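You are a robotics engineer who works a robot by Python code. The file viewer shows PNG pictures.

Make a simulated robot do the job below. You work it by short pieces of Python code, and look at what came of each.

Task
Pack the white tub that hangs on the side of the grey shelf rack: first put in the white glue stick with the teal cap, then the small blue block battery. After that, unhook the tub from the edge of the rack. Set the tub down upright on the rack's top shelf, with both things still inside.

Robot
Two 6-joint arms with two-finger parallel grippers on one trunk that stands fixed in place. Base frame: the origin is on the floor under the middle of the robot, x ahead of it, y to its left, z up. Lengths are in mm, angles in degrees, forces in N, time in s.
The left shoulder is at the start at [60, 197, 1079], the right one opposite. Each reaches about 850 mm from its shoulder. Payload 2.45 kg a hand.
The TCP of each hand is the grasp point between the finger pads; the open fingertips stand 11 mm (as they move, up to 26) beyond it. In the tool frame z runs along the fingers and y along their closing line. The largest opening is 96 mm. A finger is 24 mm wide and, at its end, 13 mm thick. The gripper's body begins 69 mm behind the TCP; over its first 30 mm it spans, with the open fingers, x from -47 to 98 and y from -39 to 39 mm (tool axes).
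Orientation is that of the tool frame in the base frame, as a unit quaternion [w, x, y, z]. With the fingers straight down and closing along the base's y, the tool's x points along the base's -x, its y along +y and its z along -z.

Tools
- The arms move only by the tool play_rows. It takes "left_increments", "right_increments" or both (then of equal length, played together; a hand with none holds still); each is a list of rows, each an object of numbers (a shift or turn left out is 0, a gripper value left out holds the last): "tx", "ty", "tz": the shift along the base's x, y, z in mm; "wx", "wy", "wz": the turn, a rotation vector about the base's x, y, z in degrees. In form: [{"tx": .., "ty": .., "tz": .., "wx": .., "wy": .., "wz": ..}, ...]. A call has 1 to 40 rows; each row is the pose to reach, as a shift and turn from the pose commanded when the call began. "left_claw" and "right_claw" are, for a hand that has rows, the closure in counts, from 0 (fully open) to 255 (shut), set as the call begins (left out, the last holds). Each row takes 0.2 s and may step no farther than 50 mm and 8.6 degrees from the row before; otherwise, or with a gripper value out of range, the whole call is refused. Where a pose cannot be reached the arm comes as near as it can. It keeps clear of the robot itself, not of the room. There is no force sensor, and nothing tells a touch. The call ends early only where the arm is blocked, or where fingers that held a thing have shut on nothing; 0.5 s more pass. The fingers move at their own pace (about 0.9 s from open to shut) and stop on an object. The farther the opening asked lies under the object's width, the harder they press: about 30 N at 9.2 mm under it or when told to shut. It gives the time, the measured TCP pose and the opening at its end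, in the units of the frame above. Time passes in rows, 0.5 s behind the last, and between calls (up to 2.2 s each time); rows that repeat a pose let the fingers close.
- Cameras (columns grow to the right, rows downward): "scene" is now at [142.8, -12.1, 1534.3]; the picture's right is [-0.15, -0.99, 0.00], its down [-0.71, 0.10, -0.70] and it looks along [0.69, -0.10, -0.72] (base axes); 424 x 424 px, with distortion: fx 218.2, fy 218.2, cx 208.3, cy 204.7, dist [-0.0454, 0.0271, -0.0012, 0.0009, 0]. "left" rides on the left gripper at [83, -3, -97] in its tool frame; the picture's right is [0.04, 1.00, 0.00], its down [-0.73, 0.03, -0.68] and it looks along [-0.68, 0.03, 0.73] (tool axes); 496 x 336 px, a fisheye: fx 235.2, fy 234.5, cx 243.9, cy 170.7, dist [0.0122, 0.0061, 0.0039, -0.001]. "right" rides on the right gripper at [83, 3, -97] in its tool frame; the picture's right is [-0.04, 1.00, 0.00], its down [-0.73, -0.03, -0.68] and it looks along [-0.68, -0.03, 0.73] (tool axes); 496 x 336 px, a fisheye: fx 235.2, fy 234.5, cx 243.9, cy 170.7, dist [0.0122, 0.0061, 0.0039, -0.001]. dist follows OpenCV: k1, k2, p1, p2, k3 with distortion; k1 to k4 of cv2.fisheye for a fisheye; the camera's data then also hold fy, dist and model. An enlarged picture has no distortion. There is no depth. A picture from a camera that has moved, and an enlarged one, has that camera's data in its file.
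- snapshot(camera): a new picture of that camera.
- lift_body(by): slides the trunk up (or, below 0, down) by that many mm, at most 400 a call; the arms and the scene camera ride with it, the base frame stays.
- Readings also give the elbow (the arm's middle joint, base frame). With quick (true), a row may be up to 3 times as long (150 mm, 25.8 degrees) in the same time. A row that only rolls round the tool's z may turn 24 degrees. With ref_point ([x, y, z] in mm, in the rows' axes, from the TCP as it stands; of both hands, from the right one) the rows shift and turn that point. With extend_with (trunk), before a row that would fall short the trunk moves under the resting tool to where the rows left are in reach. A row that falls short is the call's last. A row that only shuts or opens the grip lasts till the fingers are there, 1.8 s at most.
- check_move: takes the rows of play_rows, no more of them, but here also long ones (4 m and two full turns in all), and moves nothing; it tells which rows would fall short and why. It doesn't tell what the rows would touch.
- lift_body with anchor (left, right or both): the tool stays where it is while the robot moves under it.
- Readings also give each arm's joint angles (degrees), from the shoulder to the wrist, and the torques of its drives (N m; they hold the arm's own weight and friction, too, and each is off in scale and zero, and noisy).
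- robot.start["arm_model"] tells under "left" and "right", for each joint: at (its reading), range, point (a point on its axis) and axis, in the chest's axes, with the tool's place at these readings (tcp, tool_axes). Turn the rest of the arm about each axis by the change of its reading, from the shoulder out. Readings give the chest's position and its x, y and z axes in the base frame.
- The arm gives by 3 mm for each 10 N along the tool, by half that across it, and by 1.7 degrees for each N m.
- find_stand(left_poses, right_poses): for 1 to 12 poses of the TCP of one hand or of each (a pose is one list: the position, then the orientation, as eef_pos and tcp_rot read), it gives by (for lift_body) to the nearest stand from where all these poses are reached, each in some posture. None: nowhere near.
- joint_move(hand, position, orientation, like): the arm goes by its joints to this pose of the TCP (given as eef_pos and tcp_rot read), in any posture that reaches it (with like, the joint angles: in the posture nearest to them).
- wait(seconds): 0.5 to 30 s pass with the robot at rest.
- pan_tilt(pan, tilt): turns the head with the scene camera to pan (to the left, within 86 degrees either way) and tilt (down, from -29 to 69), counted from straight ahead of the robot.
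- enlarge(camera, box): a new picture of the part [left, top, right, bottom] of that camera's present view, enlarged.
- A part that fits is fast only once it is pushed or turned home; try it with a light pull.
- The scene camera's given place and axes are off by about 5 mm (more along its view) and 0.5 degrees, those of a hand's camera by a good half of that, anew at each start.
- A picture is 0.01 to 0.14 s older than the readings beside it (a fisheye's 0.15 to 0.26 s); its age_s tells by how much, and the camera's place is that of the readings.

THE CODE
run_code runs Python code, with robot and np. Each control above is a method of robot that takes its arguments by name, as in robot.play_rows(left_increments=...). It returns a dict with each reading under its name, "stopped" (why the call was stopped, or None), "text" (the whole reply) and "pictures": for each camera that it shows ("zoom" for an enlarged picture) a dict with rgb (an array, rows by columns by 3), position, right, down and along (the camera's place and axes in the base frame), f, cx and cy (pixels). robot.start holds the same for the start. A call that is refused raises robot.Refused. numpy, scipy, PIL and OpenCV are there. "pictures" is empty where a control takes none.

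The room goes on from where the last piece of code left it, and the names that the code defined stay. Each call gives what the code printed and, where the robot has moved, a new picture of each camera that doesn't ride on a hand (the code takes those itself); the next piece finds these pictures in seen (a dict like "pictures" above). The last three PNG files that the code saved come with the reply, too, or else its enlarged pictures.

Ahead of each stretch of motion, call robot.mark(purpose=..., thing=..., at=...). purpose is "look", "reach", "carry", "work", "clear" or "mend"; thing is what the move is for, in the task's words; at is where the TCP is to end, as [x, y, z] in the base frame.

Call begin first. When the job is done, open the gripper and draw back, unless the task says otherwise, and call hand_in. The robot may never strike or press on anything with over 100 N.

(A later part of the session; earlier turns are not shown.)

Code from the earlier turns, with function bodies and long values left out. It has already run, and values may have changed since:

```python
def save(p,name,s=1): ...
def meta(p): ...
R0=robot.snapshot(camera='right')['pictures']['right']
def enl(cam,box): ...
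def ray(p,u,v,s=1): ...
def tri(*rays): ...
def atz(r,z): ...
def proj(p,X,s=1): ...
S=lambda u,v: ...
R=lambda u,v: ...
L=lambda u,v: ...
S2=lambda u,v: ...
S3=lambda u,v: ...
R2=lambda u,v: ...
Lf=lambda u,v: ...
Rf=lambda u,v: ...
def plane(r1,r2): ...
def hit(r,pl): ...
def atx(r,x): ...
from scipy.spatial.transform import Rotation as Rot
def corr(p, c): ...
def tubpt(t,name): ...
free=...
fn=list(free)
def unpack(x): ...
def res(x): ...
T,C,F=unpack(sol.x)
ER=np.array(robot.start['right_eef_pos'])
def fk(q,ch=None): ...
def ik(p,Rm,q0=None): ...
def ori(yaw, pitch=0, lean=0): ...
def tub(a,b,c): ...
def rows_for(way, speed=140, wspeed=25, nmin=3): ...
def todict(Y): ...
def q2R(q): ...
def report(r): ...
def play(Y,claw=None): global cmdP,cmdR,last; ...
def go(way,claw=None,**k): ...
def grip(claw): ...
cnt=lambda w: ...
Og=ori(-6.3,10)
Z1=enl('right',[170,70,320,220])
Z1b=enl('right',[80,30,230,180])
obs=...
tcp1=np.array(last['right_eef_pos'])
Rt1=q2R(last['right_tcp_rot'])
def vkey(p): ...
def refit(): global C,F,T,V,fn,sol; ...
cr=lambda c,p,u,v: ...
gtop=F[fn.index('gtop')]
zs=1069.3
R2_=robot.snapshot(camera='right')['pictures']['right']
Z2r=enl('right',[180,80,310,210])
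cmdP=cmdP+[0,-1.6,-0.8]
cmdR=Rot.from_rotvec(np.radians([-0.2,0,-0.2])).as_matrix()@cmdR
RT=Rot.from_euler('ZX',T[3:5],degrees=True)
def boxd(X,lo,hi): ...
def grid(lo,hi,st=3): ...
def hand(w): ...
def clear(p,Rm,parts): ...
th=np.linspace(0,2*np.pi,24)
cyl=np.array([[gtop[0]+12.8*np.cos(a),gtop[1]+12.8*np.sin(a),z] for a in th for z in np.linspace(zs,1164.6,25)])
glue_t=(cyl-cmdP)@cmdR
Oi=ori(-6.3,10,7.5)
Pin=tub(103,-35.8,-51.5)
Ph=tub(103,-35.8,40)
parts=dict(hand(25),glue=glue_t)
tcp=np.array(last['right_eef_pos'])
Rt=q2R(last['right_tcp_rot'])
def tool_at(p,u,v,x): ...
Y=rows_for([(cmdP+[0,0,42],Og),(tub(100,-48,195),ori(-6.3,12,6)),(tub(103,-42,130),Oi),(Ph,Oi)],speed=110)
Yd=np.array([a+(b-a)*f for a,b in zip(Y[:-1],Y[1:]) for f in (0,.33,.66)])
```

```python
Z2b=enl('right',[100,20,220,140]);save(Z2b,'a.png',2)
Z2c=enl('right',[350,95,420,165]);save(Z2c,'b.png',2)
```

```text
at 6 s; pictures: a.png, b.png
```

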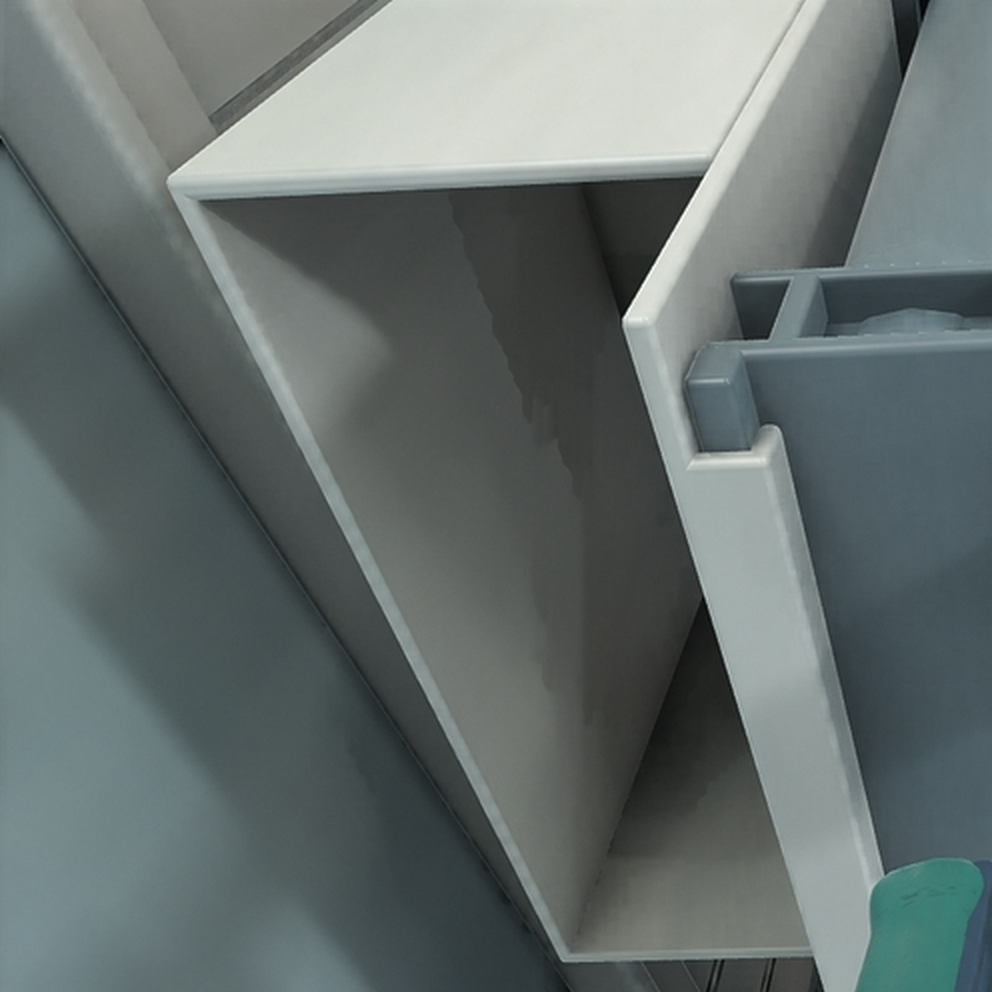

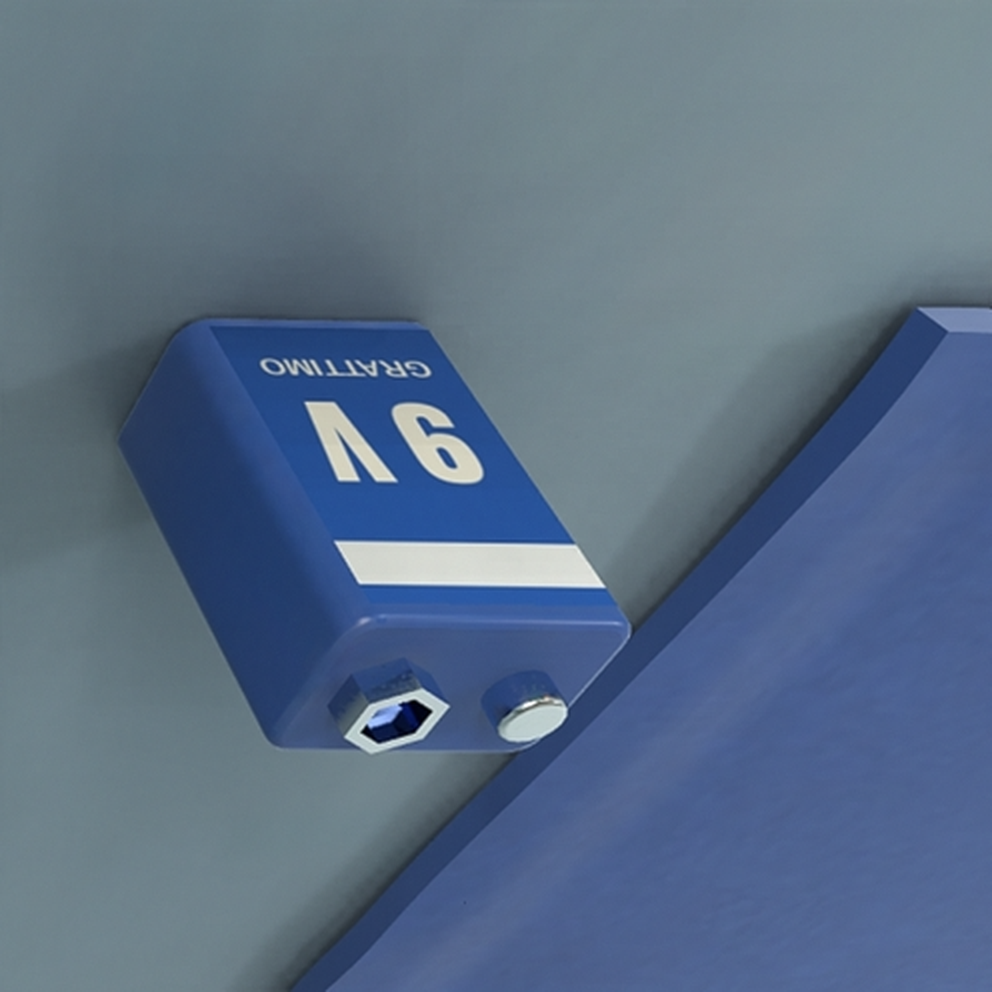

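```python
obs+=[('R',Z2b,'rno',166,180),('R',Z2b,'rno_in',197,199),('R',Z2b,'rni',712,160),('R',Z2b,'rfo',562,961),('R',Z2b,'pni',621,320),('R',Z2b,'pnp',652,320)]
for k,p,u,v in [('hook',Z2b,772,462),('lip',Z2b,731,381),('shelfc',Z2b,742,352),('hex',Z2c,396,720),('round',Z2c,533,721),('w1',Z2c,333,540),('w2',Z2c,576,544),('w3',Z2c,358,583),('w4',Z2c,605,587),('b1',Z2c,209,325),('cloth',Z2c,918,307)]: free[k].append(('R',p,u,v))
al=np.array([-678.4,-27,734.2]);al/=np.linalg.norm(al);ri=np.array([-40,999.2,-0.3]);ri-=al*(al@ri);ri/=np.linalg.norm(ri)
Mt=np.stack([ri,np.cross(al,ri),al],1)
def toolpose(p):
    M=np.stack([p['right'],p['down'],p['along']],1);Rr=M@Mt.T
    return p['position']-Rr@np.array([83,3,-97.2]),Rr
tcp1,Rt1=toolpose(Z1)
refit()
tcp,Rt=toolpose(Z2r);print(tcp,cmdP)
for uv in [(81,687),(882,665),(270,660),(692,645)]: print(uv,tool_at(Z2r,*uv,12),tool_at(Z2r,*uv,14))
```

```text
[ 504.57 -245.22 1023.94   -6.34    0.58  152.1    78.97  158.22   56.45
    2.59    3.6 ]
{'S': array([-0.85,  2.55, -3.16,  0.62, -0.4 ,  0.14]), 'R': array([ 0.48,  0.49,  3.99,  0.14, -0.07, -0.04]), 'L': array([ 2.01,  0.89,  0.4 , -0.1 ,  0.25,  0.08])}
{(np.float64(233.6), np.float64(-300.5), np.float64(1388.8)): array([ 0.02,  0.04,  0.09, -0.07, -0.14,  0.03]), (np.float64(437.6), np.float64(-178.2), np.float64(1303.1)): array([-1.  , -0.33,  0.03,  0.07,  0.03, -0.04]), (np.float64(446.4), np.float64(-180.0), np.float64(1253.5)): array([ 0.38,  0.32, -0.1 ,  0.01,  0.02, -0.02])}
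{'hook': array([ 522.73, -234.58, 1079.45]), 'lip': array([ 513.82, -236.87, 1076.71]), 'shelfc': array([ 513.54, -236.66, 1069.57]), 'plug': array([526.2 , -99.65, 795.39]), 'silver': array([ 544.64, -168.3 ,  868.13]), 'g': array([549.69, -56.34, 865.51]), 'gtop': array([ 547.43, -192.56, 1164.73]), 'hex': array([ 608.18,  -72.34, 1117.75]), 'round': array([ 610.58,  -59.53, 1117.46]), 'w1': array([ 598.48,  -75.73, 1103.37]), 'w2': array([ 602.36,  -53.35, 1103.46]), 'w3': array([ 598.5 ,  -75.81, 1109.27]), 'w4': array([ 602.49,  -53.2 , 1109.23]), 'b1': array([ 598.33,  -75.75, 1070.91]), 'cloth': array([ 607.17,   -4.99, 1070.71])}
[ 11.55  25.27  23.89 -17.68]
43.84909149002305
3.189563740339171
[1.59 0.88 2.25 0.15 0.16 0.71 0.35 0.87 0.36 0.16 0.15]
[ 544.04 -194.32 1172.21] [ 544.03 -194.17 1172.03]
(81, 687) [ 12.   -24.09 -19.07] [ 14.   -23.26 -21.31]
(882, 665) [ 12.    24.95 -19.19] [ 14.    24.32 -21.43]
(270, 660) [ 12.   -12.59 -17.06] [ 14.   -12.11 -19.36]
(692, 645) [ 12.    13.65 -16.82] [ 14.    13.36 -19.13]
at 6 s; pictures: none, as the robot has not moved
```

```python
np.set_printoptions(precision=1,suppress=True)
RT=Rot.from_euler('ZX',T[3:5],degrees=True)
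Pin=tub(103,-36,-51.5);Ph=tub(103,-36,25)
Y=rows_for([(cmdP+[0,0,42],Og),(tub(100,-48,195),ori(-6.3,12,6)),(tub(103,-41,130),Oi),(Ph,Oi)],speed=100)
robot.mark(purpose='carry',thing='white glue stick with the teal cap',at=[float(v) for v in Pin])
play(Y)
R3=robot.snapshot(camera='right')['pictures']['right'];save(R3,'a.png',2)
Z3=enl('scene',[240,160,320,240]);save(Z3,'b.png',2)
Z3r=enl('right',[160,50,330,220]);save(Z3r,'c.png',2)
```

```text
stopped None pos [602.6, -290.7, 1050.2] dpos [-0.3  1.9  1.6] drot [0.3 0.1 0.1] w 24.6 elbow [278.4, -302.7, 1312.4] tq [-5.9, -16.98, 0.23, -6.5, 0.11, -0.37, 0.04] chest [0.7, 0.4, 1075.9]
at 9 s; pictures: scene, a.png, b.png, c.png
```

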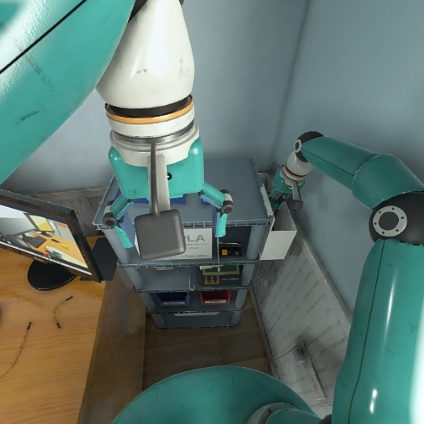

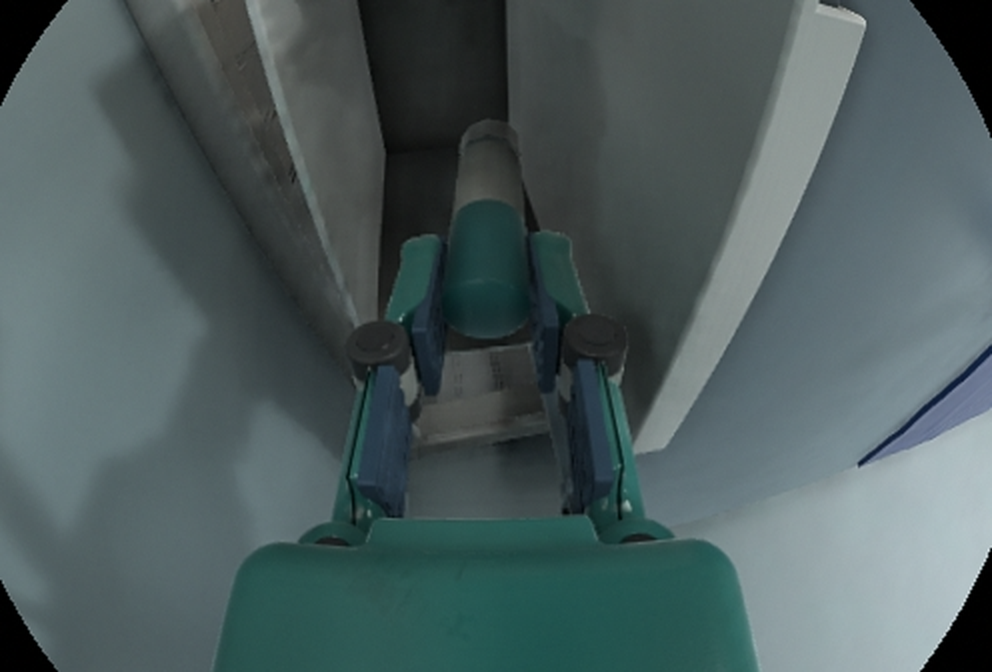

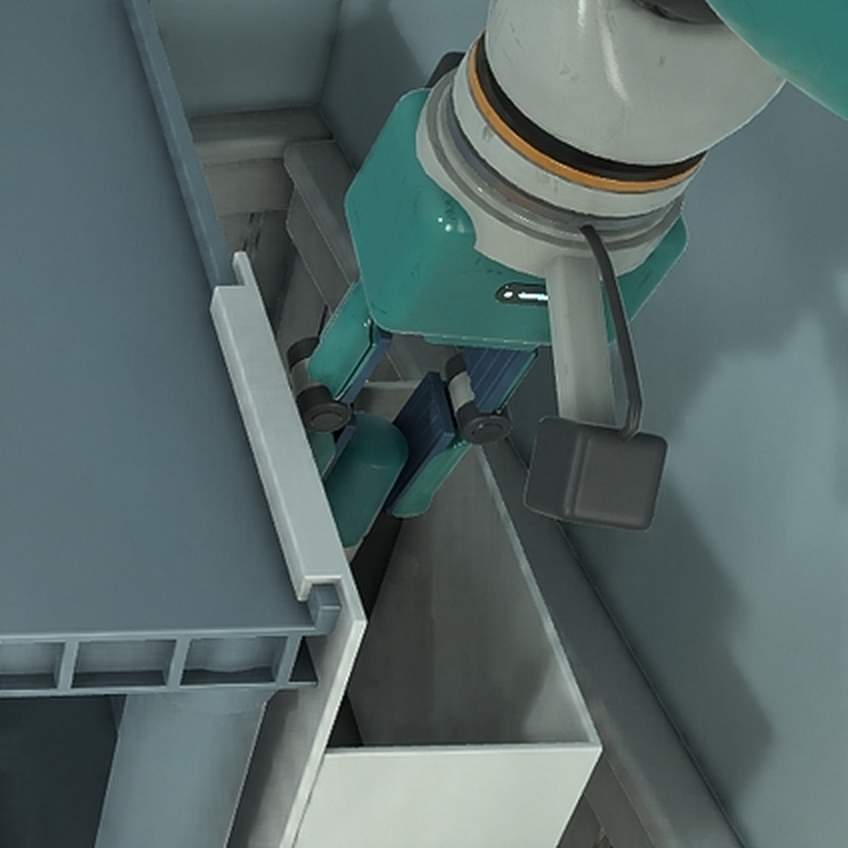

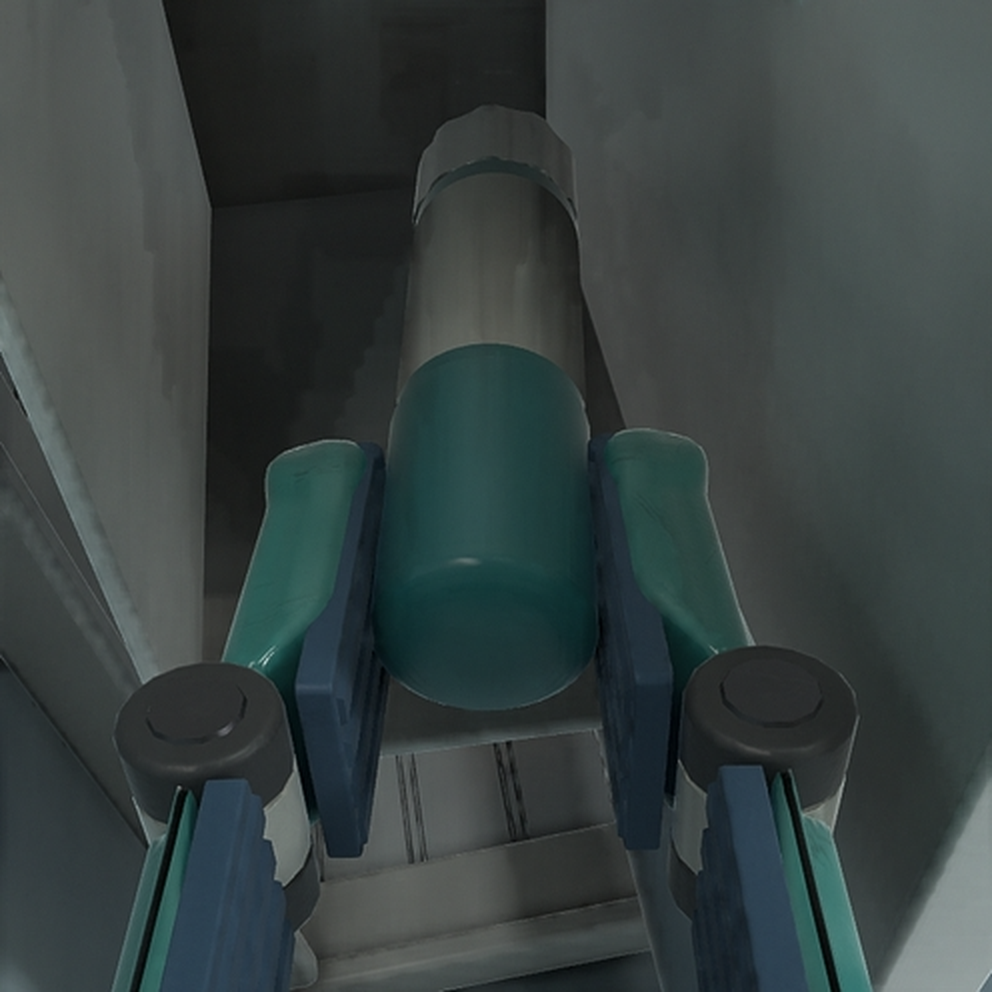

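```python
def tubloc(X): return RT.inv().apply(X-T[:3])
def tplane(ax,v):
    n=RT.apply(np.eye(3)[ax]);return n,n@T[:3]+v
tcp,Rt=toolpose(Z3r);print('tcp by cam',tcp,tubloc(tcp),'cmd',tubloc(cmdP))
print('outer rim inner edge',[tubloc(hit(cr('R',Z3r,*uv),tplane(2,0))) for uv in [(0,272),(160,672)]])
print('outer rim outer edge',[tubloc(hit(cr('R',Z3r,*uv),tplane(2,0))) for uv in [(0,350),(140,680)]])
print('plate top inner',[tubloc(hit(cr('R',R3,*uv),tplane(2,T[8]))) for uv in [(797,0),(745,185),(640,428)]])
print('hook edge',[tubloc(hit(cr('R',R3,*uv),tplane(2,T[8]))) for uv in [(866,25),(666,448)]],tubloc(F[fn.index('hook')]))
print('floor corner',tubloc(hit(cr('R',Z3r,212,207),tplane(0,T[5]-T[9]))),tubloc(hit(cr('R',Z3r,212,207),tplane(2,-155.6))),tubloc(hit(cr('R',Z3r,546,50),tplane(2,-155.6))))
X,e=tri(cr('R',Z3r,212,207),cr('R',Z1b,747,413));print(tubloc(X),e)
```

```text
tcp by cam [ 601.7 -291.9 1050.8] [101.7 -35.4  27.2] cmd [103. -36.  25.]
outer rim inner edge [array([ 68.3, -76.7,   0. ]), array([127. , -76.8,   0. ])]
outer rim outer edge [array([ 76.5, -79.6,   0. ]), array([128.1, -79.7,   0. ])]
plate top inner [array([13.6,  1.1, 56.4]), array([42. ,  1.6, 56.4]), array([118.5,   1.4,  56.4])]
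hook edge [array([14.4, 14.2, 56.4]), array([137.4,  15. ,  56.4])] [16.9 13.1 55.4]
floor corner [ 149.5  -76.6 -158.1] [ 148.2  -76.2 -155.6] [ 121.7    0.  -155.6]
[ 150.3  -76.7 -158.7] [0.4, 0.4]
at 9 s; pictures: none, as the robot has not moved
```

```python
Pin=tub(103,-36.6,-54.5)
print(clear(Pin,Oi,parts))
robot.mark(purpose='carry',thing='white glue stick with the teal cap',at=[float(v) for v in Pin])
go([(Pin,Oi)],speed=60)
Pout=tub(100,-38,105)
robot.mark(purpose='clear',thing='white glue stick with the teal cap',at=[float(v) for v in Pout])
grip(cnt(30))
R4=robot.snapshot(camera='right')['pictures']['right'];save(R4,'a.png',2)
Z4=enl('scene',[240,165,320,245]);save(Z4,'b.png',2)
```

```text
{'f': (7.0, 'plate'), 'kn': (4.0, 'outer'), 'link': (-0.0, 'outer'), 'body': (3.9, 'outer'), 'cam': (12.5, 'near'), 'glue': (-1.2, 'floor')}
stopped None pos [603.2, -290.2, 972.7] dpos [0.2 2.2 3.6] drot [ 0.4 -0.2  0.1] w 24.6 elbow [292.9, -311.9, 1294.6] tq [-4.81, -16.26, 0.11, -4.86, 0.01, -0.03, 0.03] chest [0.2, 0.6, 1076.0]
stopped None pos [604.1, -290.6, 971.6] dpos [1.1 1.8 2.5] drot [ 0.4 -0.1  0.1] w 30.5 elbow [294.8, -311.4, 1294.6] tq [-5.68, -16.79, 0.11, -6.26, 0.13, -0.27, 0.02] chest [0.8, 0.4, 1075.8]
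at 11 s; pictures: scene, a.png, b.png
```

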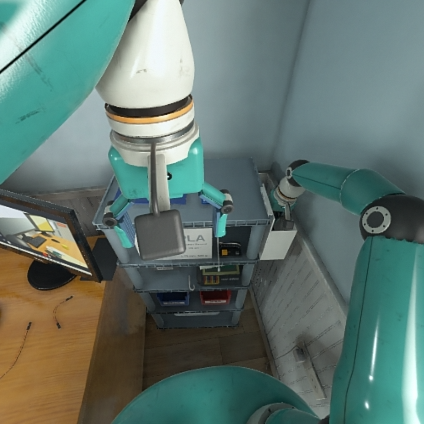

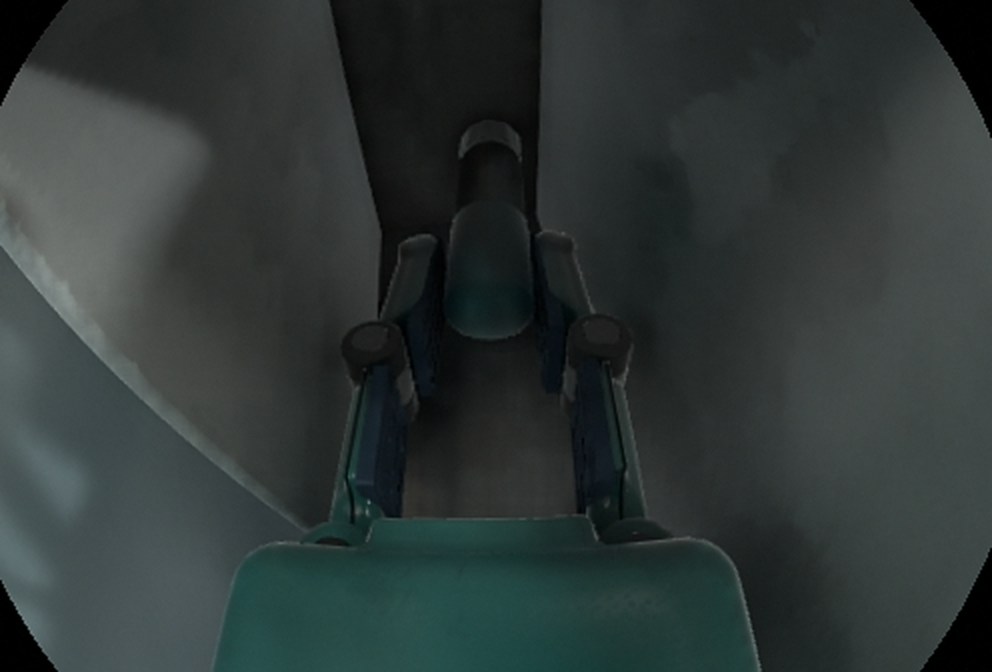

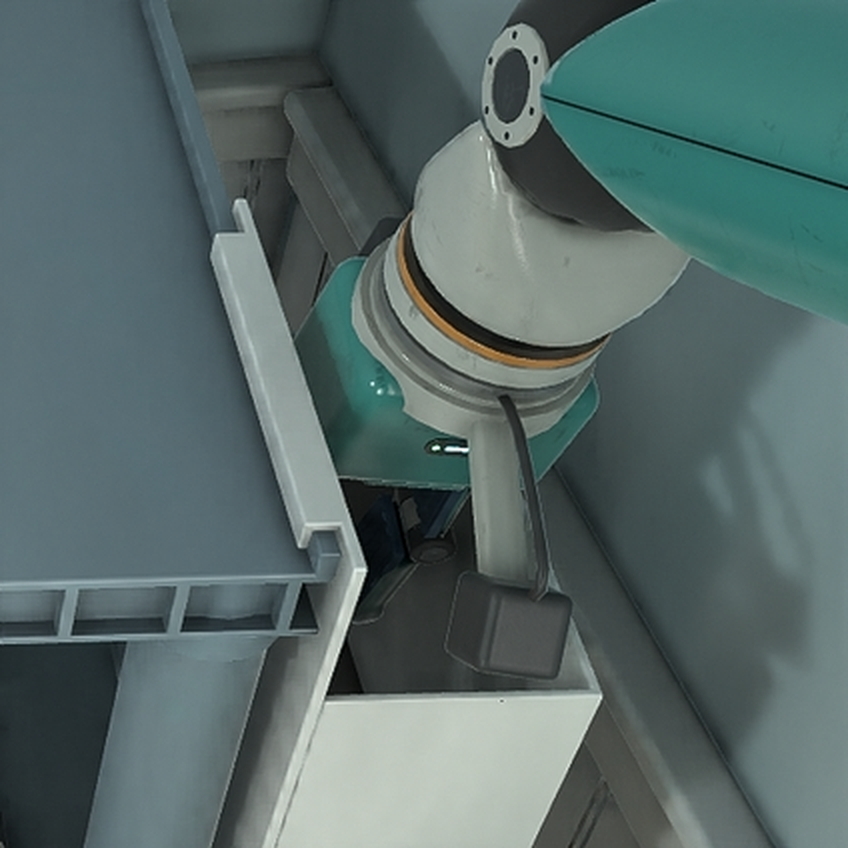

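```python
Ob=ori(-10,10)
bc=(F[fn.index('hex')]+F[fn.index('round')])/2
Pb=np.array([bc[0],bc[1],1107.8])-Ob[:,2]*19
Pout=tub(101,-37.5,100)
robot.mark(purpose='clear',thing='white glue stick with the teal cap',at=[float(v) for v in Pout])
go([(tub(103,-35.8,30),Oi),(Pout,Oi)],speed=110)
R5=robot.snapshot(camera='right')['pictures']['right'];save(R5,'a.png',2)
Y=rows_for([(cmdP+[0,2,45],ori(-7,12,5)),(Pb+[-4,3,55],ori(-10,12)),(Pb,Ob)],speed=130)
print(cmdP+Y[:,:3]);ck=robot.check_move(right_increments=todict(Y))['text'];print(ck)
```

```text
stopped None pos [602.0, -292.0, 1123.7] dpos [1.3 2.6 0.1] drot [ 0.4 -0.1  0.1] w 30.5 elbow [276.5, -296.6, 1317.7] tq [-5.31, -16.44, 0.17, -6.25, 0.17, -0.37, 0.03] chest [0.5, 0.5, 1075.9]
[[ 600.7 -293.8 1129.9]
 [ 600.8 -285.2 1145.1]
 [ 600.9 -263.3 1159.4]
 [ 601.1 -232.1 1168.6]
 [ 601.3 -196.2 1173.7]
 [ 601.6 -158.7 1175.7]
 [ 602.1 -122.4 1173.9]
 [ 603.   -91.  1165.8]
 [ 604.4  -70.8 1149.5]
 [ 605.7  -65.4 1132.9]
 [ 606.1  -65.4 1126.5]]
every row is in reach
at 13 s; pictures: scene, a.png
```

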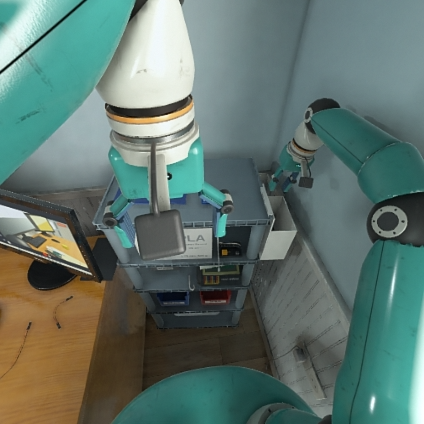

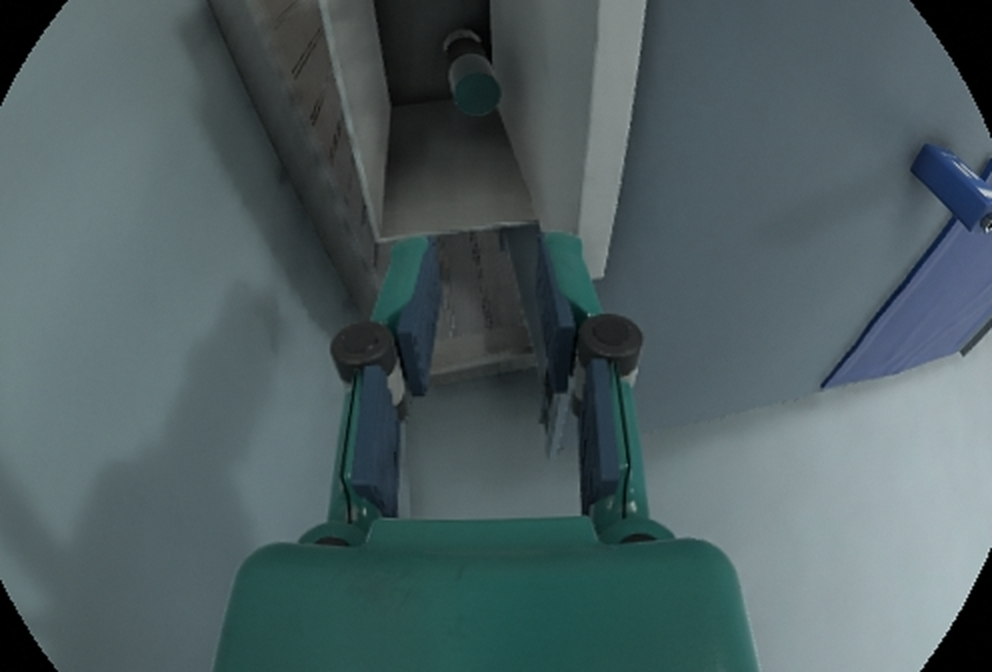

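```python
Y=rows_for([(cmdP+[0,2,45],ori(-7,12,5)),(Pb+[-3,3,62],ori(-10,13)),(Pb+[0,0,20],Ob),(Pb,Ob)],speed=115)
ck=robot.check_move(right_increments=todict(Y))['text'];print(ck)
assert 'every row' in ck
robot.mark(purpose='reach',thing='small blue block battery',at=[float(v) for v in Pb])
play(Y,cnt(48))
R6=robot.snapshot(camera='right')['pictures']['right'];save(R6,'a.png',2)
Z6=enl('right',[180,80,310,210]);save(Z6,'b.png',2)
```

```text
every row is in reach
stopped None pos [605.6, -62.3, 1128.7] dpos [-0.5  3.1  2.2] drot [-0.1  0.1  0.2] w 47.8 elbow [302.1, -166.8, 1305.5] tq [-5.52, -17.04, 0.19, -6.54, -0.13, -0.28, 0.02] chest [0.5, 0.4, 1075.9]
at 16 s; pictures: scene, a.png, b.png
```

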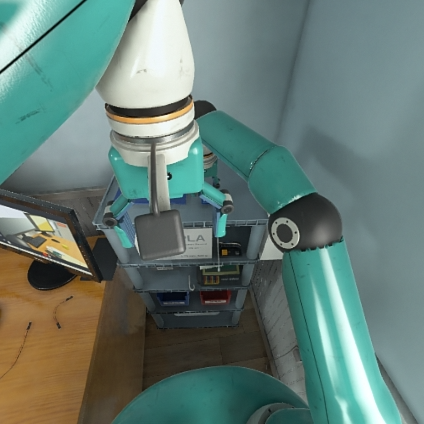

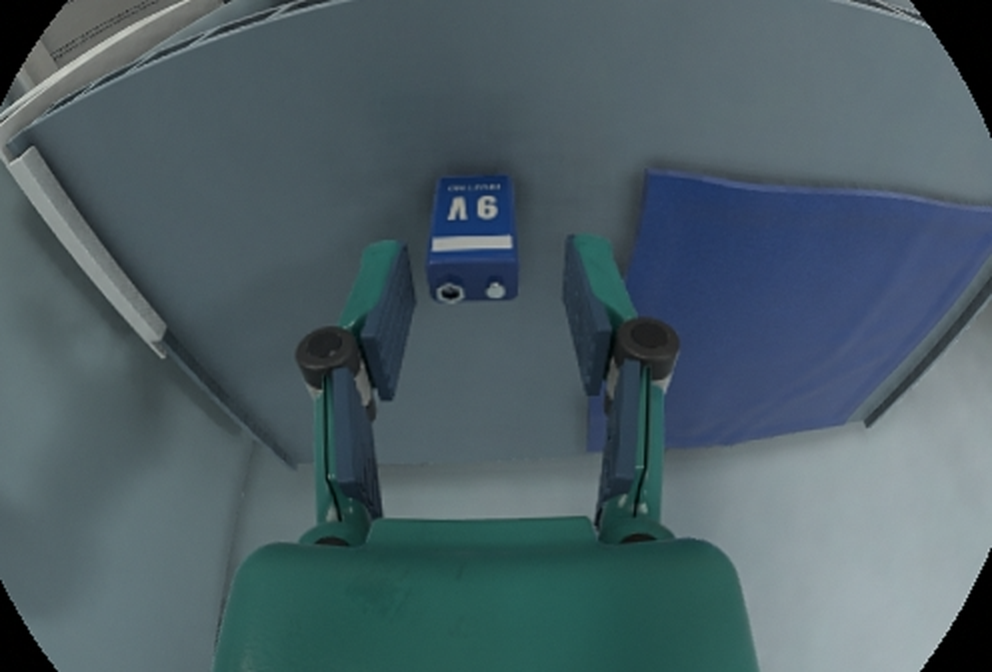

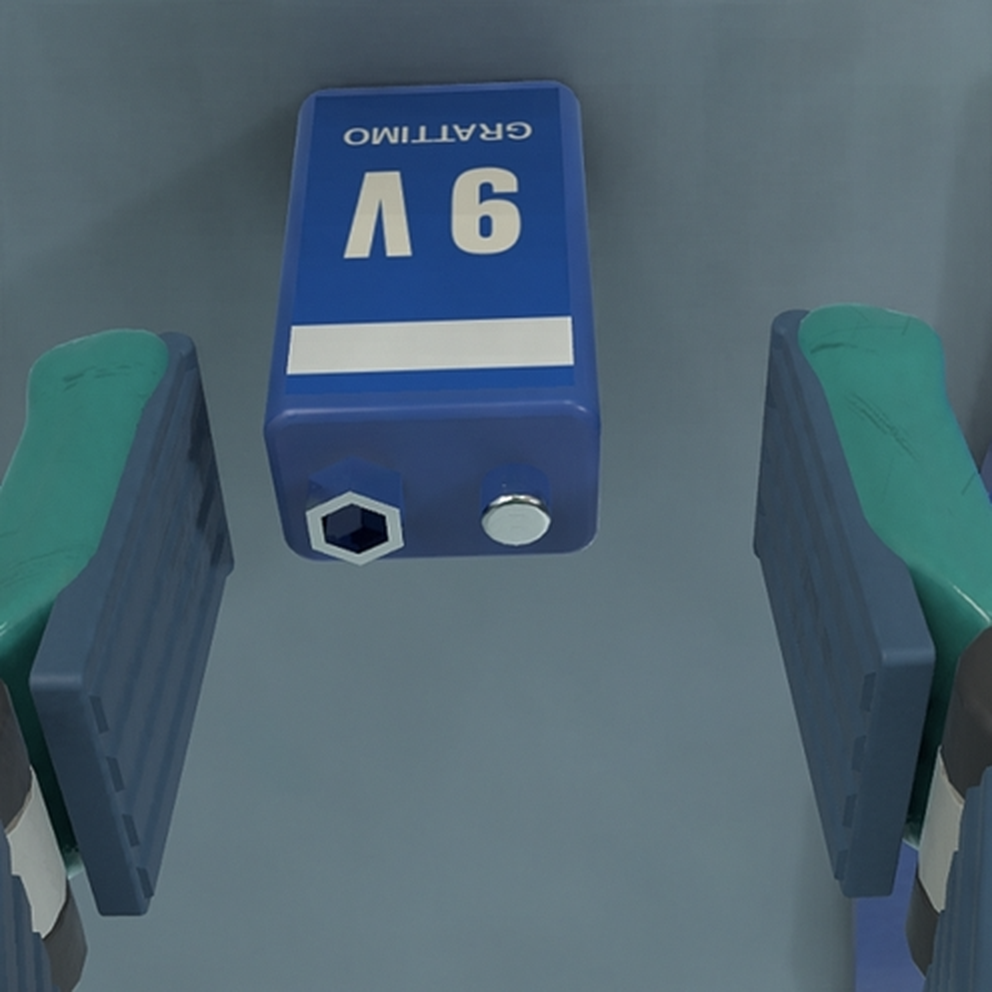

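```python
tcp,Rt=toolpose(Z6)
h1=atz(cr('R',Z6,355,527),1117.7);h2=atz(cr('R',Z6,517,522),1117.5)
w=[atz(cr('R',Z6,287,375),1109.25),atz(cr('R',Z6,574,365),1109.25)]
print(h1,h2,w,np.linalg.norm(w[0]-w[1]),tcp)
c=(h1+h2)/2;c[2]=1107.8
off=(c-tcp)@Rt;print('offset in tool',off)
d=Rt@(off-[0,0,19.5]);print(d)
assert np.linalg.norm(d)<7
robot.mark(purpose='reach',thing='small blue block battery',at=[float(v) for v in tcp+d])
play(np.array([np.r_[d,0,0,0]]*2),cnt(17))
Z7=enl('right',[180,80,310,210]);save(Z7,'b.png',2)
```

```text
[ 604.1  -74.1 1117.7] [ 606.5  -61.6 1117.5] [array([ 595. ,  -77.4, 1109.2]), array([ 598.8,  -55.5, 1109.2])] 22.31208037022647 [ 605.8  -64.  1128.5]
offset in tool [ 3.4 -3.9 20.5]
[-3.8 -3.3 -1.5]
stopped None pos [602.8, -66.8, 1127.7] dpos [0.5 1.9 2.7] drot [0.3 0.1 0.2] w 26.5 elbow [301.0, -168.8, 1313.4] tq [-5.85, -16.61, 0.13, -5.8, -0.12, -0.21, 0.04] chest [0.7, 0.6, 1075.9]
at 17 s; pictures: scene, b.png
```

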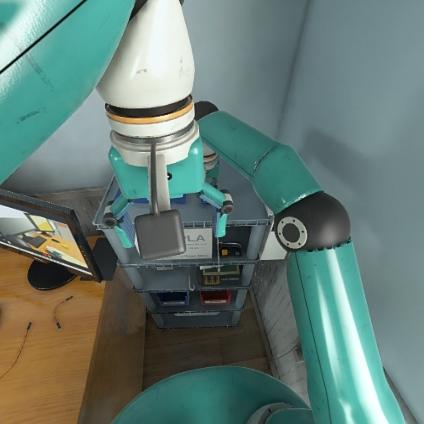

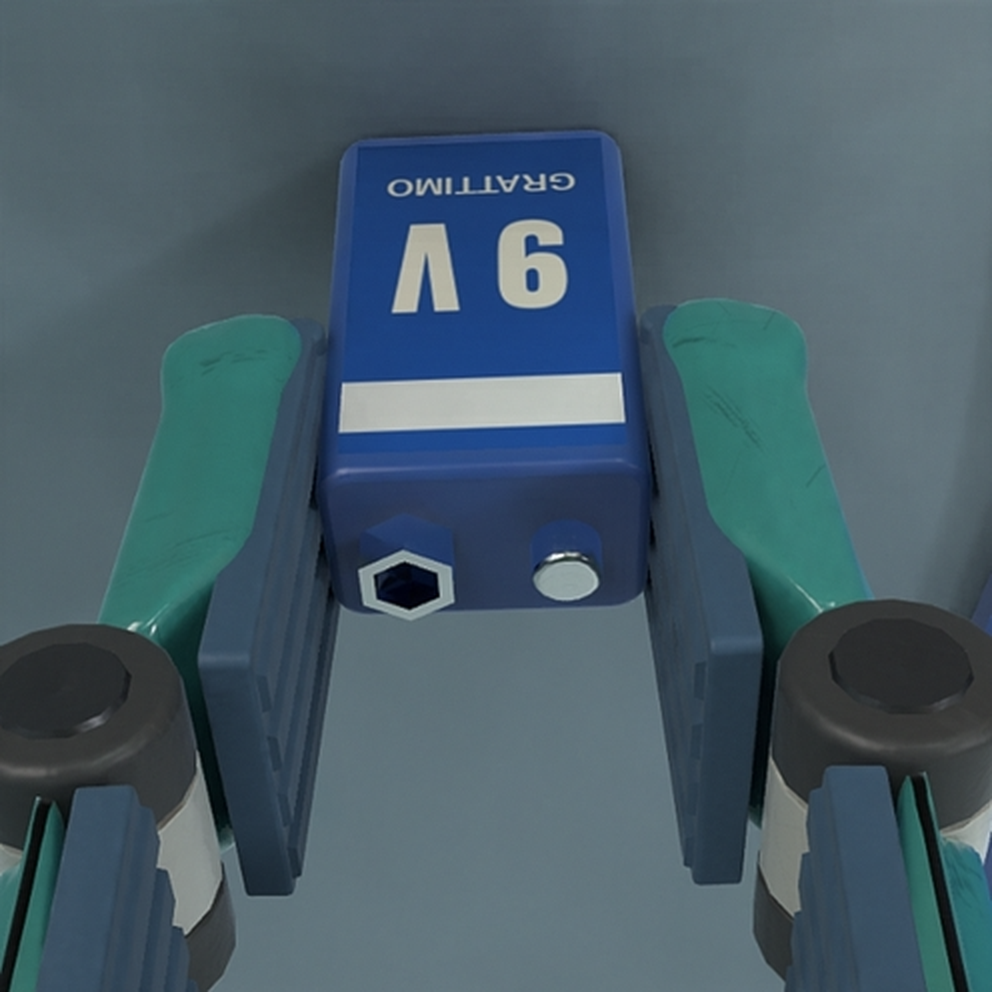

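```python
cmdP=cmdP+[0.4,1.8,2.0];cmdR=Rot.from_rotvec(np.radians([0.3,0,0.15])).as_matrix()@cmdR
def hand(w):
    h=w/2
    return dict(f=np.r_[grid([-12,h,-20],[12,h+14,26]),grid([-12,-h-14,-20],[12,-h,26])],
      kn=np.r_[grid([-15,h+4,-25],[15,h+19,-17]),grid([-15,-h-19,-25],[15,-h-4,-17])],
      link=grid([-12,-max(29,h+16),-66],[12,max(29,h+16),-27]),body=grid([-47,-39,-125],[25,39,-69]),cam=grid([25,-12,-130],[105,18,-86]))
batt_t=(np.array([605.5,-67.5,0])+grid([-8.7,-13.2,1069.5],[8.7,13.2,1114])@Rot.from_euler('z',-10,degrees=True).as_matrix().T-cmdP)@cmdR
parts=dict(hand(26.5),batt=batt_t)
Oi2=ori(-6.3,9,7)
Pin2=tub(48,-36,-56)
Y=rows_for([(cmdP+[0,0,42],ori(-10,11)),(tub(48,-46,160),ori(-6.3,10,6)),(tub(48,-38,95),Oi2),(tub(48,-36,40),Oi2),(Pin2,Oi2)],speed=105)
Yd=np.array([a+(b-a)*f for a,b in zip(Y[:-1],Y[1:]) for f in (0,.5)])
cl=[min(clear(cmdP+y[:3],Rot.from_rotvec(np.radians(y[3:])).as_matrix()@cmdR,parts).values())[0] for y in Yd];print(cl)
print(clear(Pin2,Oi2,parts),clear(Pin2,Oi2,hand(31)))
ck=robot.check_move(right_increments=todict(Y))['text'];print(ck)
assert 'every row' in ck and min(cl)>2.5
robot.mark(purpose='carry',thing='small blue block battery',at=[float(v) for v in Pin2])
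play(Y)
R8=robot.snapshot(camera='right')['pictures']['right'];save(R8,'a.png',2)
Z8=enl('scene',[240,175,320,255]);save(Z8,'b.png',2)
print(tubloc(toolpose(R8)[0]))
```

```text
[149.6, 149.4, 149.3, 147.3, 145.4, 140.7, 136.0, 129.0, 122.4, 114.1, 105.6, 94.7, 84.2, 73.1, 62.7, 52.6, 44.7, 39.4, 38.5, 37.4, 37.0, 32.3, 32.8, 23.5, 20.9, 15.1, 7.4, 6.9, 6.4, 6.0, 5.9, 5.8, 5.7, 5.7, 4.5, 4.5, 4.5, 4.5, 4.5, 4.5, 4.5, 4.5]
{'f': (5.8, 'plate'), 'kn': (5.3, 'outer'), 'link': (4.6, 'outer'), 'body': (3.8, 'outer'), 'cam': (21.4, 'near'), 'batt': (16.9, 'plate')} {'f': (3.6, 'plate'), 'kn': (3.1, 'outer'), 'link': (2.4, 'outer'), 'body': (3.8, 'outer'), 'cam': (21.4, 'near')}
every row is in reach
stopped None pos [546.9, -286.3, 967.5] dpos [-1.5 -0.6 -0.1] drot [-0.2 -0.1  0.1] w 26.5 elbow [260.4, -320.6, 1323.8] tq [-4.73, -14.97, 0.13, -5.9, 0.05, -0.22, 0.04] chest [0.4, 0.4, 1075.9]
[ 48.1 -36.7 -57.7]
at 22 s; pictures: scene, a.png, b.png
```

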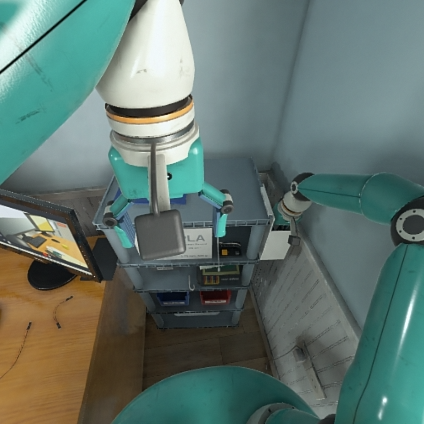

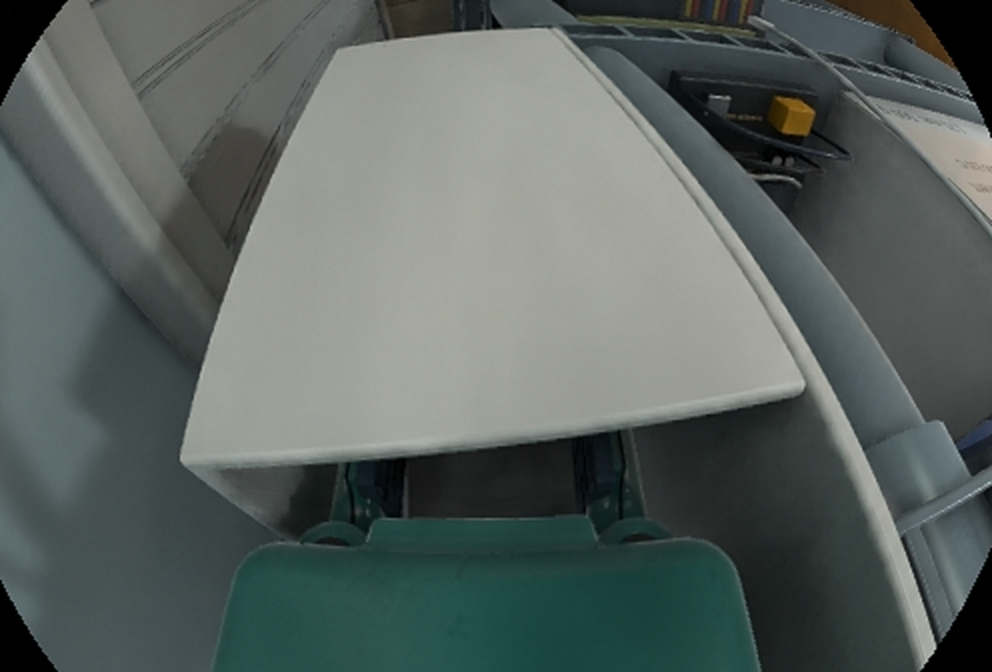

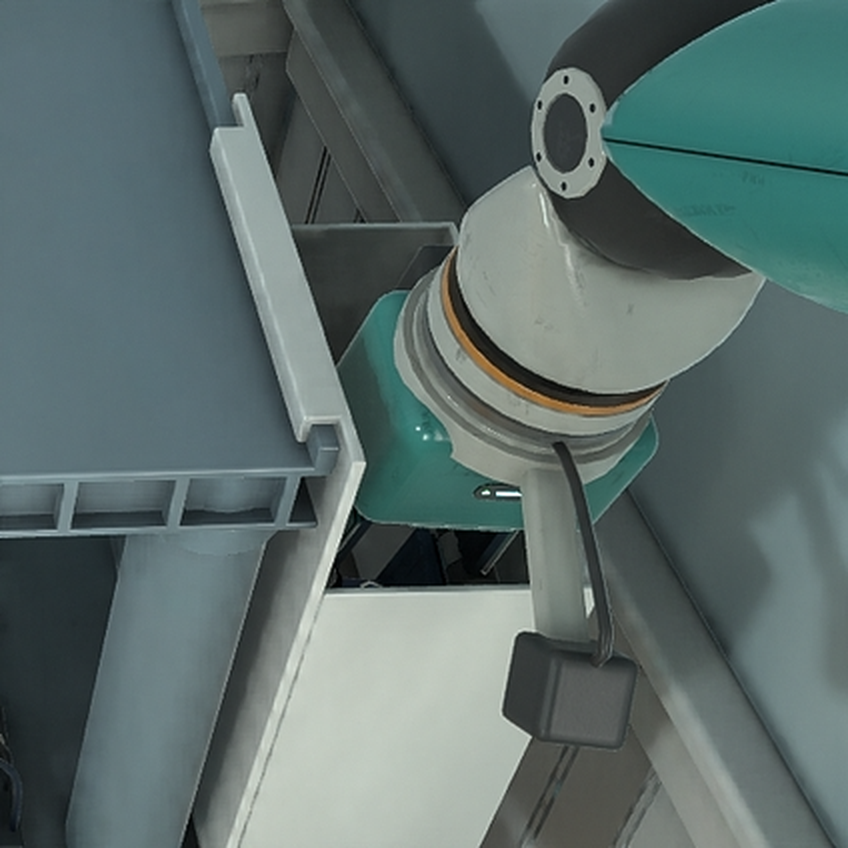

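```python
Pup=tub(72,-37,46);Oup=ori(-6.3,10,6)
robot.mark(purpose='clear',thing='small blue block battery',at=[float(v) for v in Pup])
grip(cnt(30.7))
Y=rows_for([(tub(48,-36,-10),Oi2),(Pup,Oup)],speed=100)
def chk(Y,parts):
    Yd=np.array([a+(b-a)*f for a,b in zip(Y[:-1],Y[1:]) for f in (0,.5)]+[Y[-1]])
    cl=[min(clear(cmdP+y[:3],Rot.from_rotvec(np.radians(y[3:])).as_matrix()@cmdR,parts).values())[0] for y in Yd];print(cl)
    ck=robot.check_move(right_increments=todict(Y))['text'];print(ck);return min(cl),'every row' in ck
m,ok=chk(Y,hand(31));assert ok and m>2
play(Y)
R9=robot.snapshot(camera='right')['pictures']['right'];save(R9,'a.png',2)
Z9=enl('right',[170,0,310,140]);save(Z9,'b.png',2)
```

```text
stopped None pos [547.1, -286.4, 967.5] dpos [-1.3 -0.7 -0.1] drot [-0.2 -0.1  0.1] w 30.7 elbow [260.4, -320.6, 1323.8] tq [-5.22, -14.64, 0.17, -5.83, 0.17, -0.18, -0.01] chest [0.5, 0.5, 1075.9]
[3.1, 3.1, 3.0, 3.5, 3.5, 3.6, 3.7, 3.8, 3.9, 4.9, 5.0]
every row is in reach
stopped None pos [572.6, -292.1, 1069.7] dpos [ 0.6 -1.7  0.1] drot [-0.2  0.2  0.2] w 30.7 elbow [247.7, -305.6, 1334.9] tq [-4.53, -14.71, 0.2, -6.1, 0.09, -0.37, -0.01] chest [0.5, 0.6, 1075.9]
at 24 s; pictures: scene, a.png, b.png
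```

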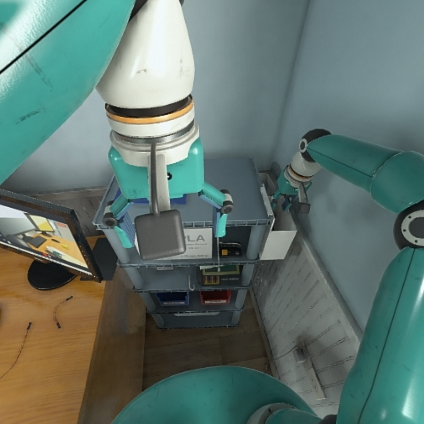

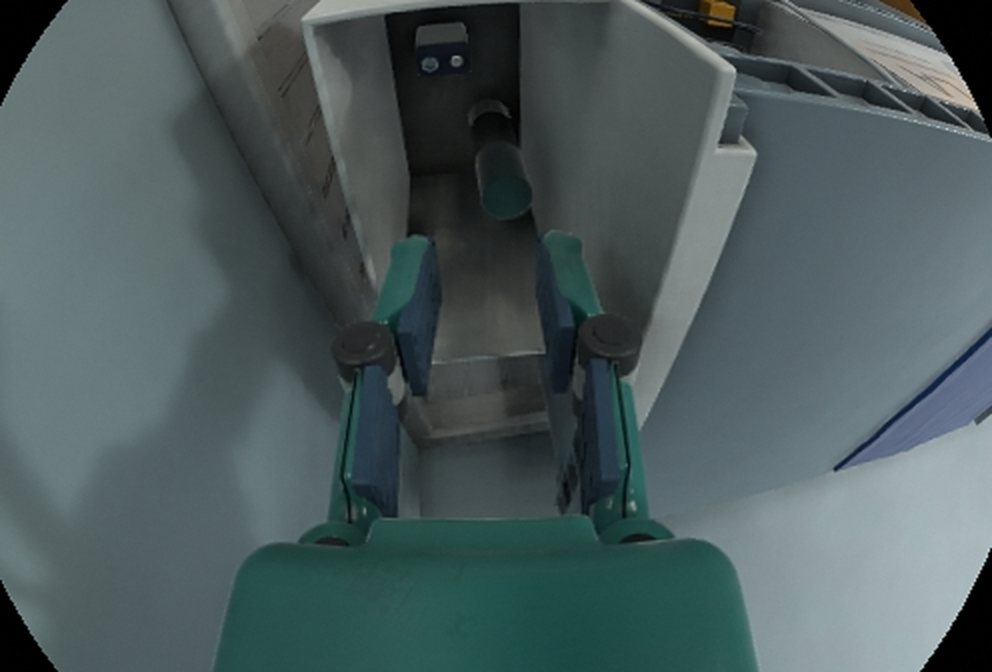

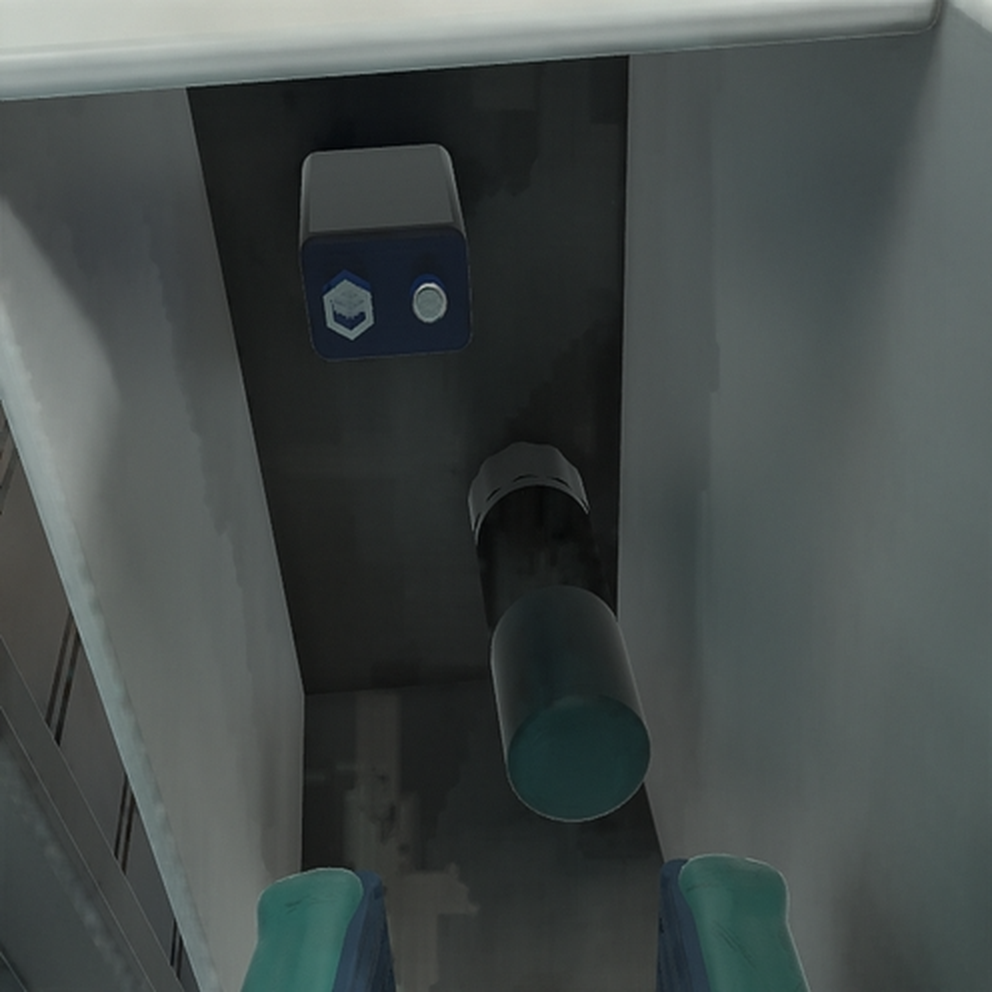

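```python
print('rim corner',tubloc(hit(cr('R',R9,302,19),tplane(2,0))),tubloc(hit(cr('R',R9,372,270),tplane(2,0))),tubloc(toolpose(R9)[0]))
Ot=ori(-6.4,25,0.8)
Pt=tub(73,-77,-12)
Y=rows_for([(tub(71,-75,52),ori(-6.4,20,0.8)),(tub(72,-77,25),ori(-6.4,24,0.8)),(Pt,Ot)],speed=70,wspeed=20)
m,ok=chk(Y,hand(31))
for y in Y[::2]:
    q,e=ik(cmdP+y[:3],Rot.from_rotvec(np.radians(y[3:])).as_matrix()@cmdR,last['right_joint angles']);P=fk(q)[2];print(q,P[3],P[4],P[5])
assert ok and m>4
robot.mark(purpose='reach',thing='white tub',at=[float(v) for v in Pt])
play(Y)
R10=robot.snapshot(camera='right')['pictures']['right'];save(R10,'a.png',2)
Z10=enl('scene',[245,165,345,265]);save(Z10,'b.png',2)
print(tubloc(toolpose(R10)[0]))
```

```text
rim corner [  1.6 -78.9  -0. ] [ 92.8 -77.6   0. ] [ 73.4 -38.9  46.5]
[10.5, 16.4, 18.3, 17.6, 18.1, 12.5, 13.0, 13.2, 13.3, 13.4, 12.9, 10.1, 7.4]
every row is in reach
[  4.3  27.    0.   79.5 -16.9  61.1   6.9] [ 242.9 -306.5 1337.8] [ 340.2 -316.2 1343. ] [ 525.7 -310.7 1286.6]
[  6.4  21.5   0.   89.4 -23.5  48.3   9.1] [ 214.7 -315.4 1351.8] [ 311.9 -325.8 1348.7] [ 492.  -321.2 1276.6]
[  8.8  21.6   0.   97.9 -28.5  35.4  13.1] [ 214.5 -321.5 1349.2] [ 310.2 -330.7 1331. ] [ 477.1 -322.4 1232.4]
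[  9.8  22.9   0.  100.1 -30.8  31.4  15.2] [ 220.4 -323.7 1344.7] [ 314.9 -332.2 1320.6] [ 475.3 -322.  1212. ]
stopped None pos [568.5, -329.7, 1010.9] dpos [-0.1 -0.  -0.3] drot [-0.4  0.3  0.3] w 30.7 elbow [222.9, -327.3, 1345.8] tq [-4.4, -14.21, 0.17, -6.11, -0.07, -0.67, -0.01] chest [0.5, 0.4, 1075.9]
[ 72.8 -77.5 -12. ]
at 26 s; pictures: scene, a.png, b.png
```

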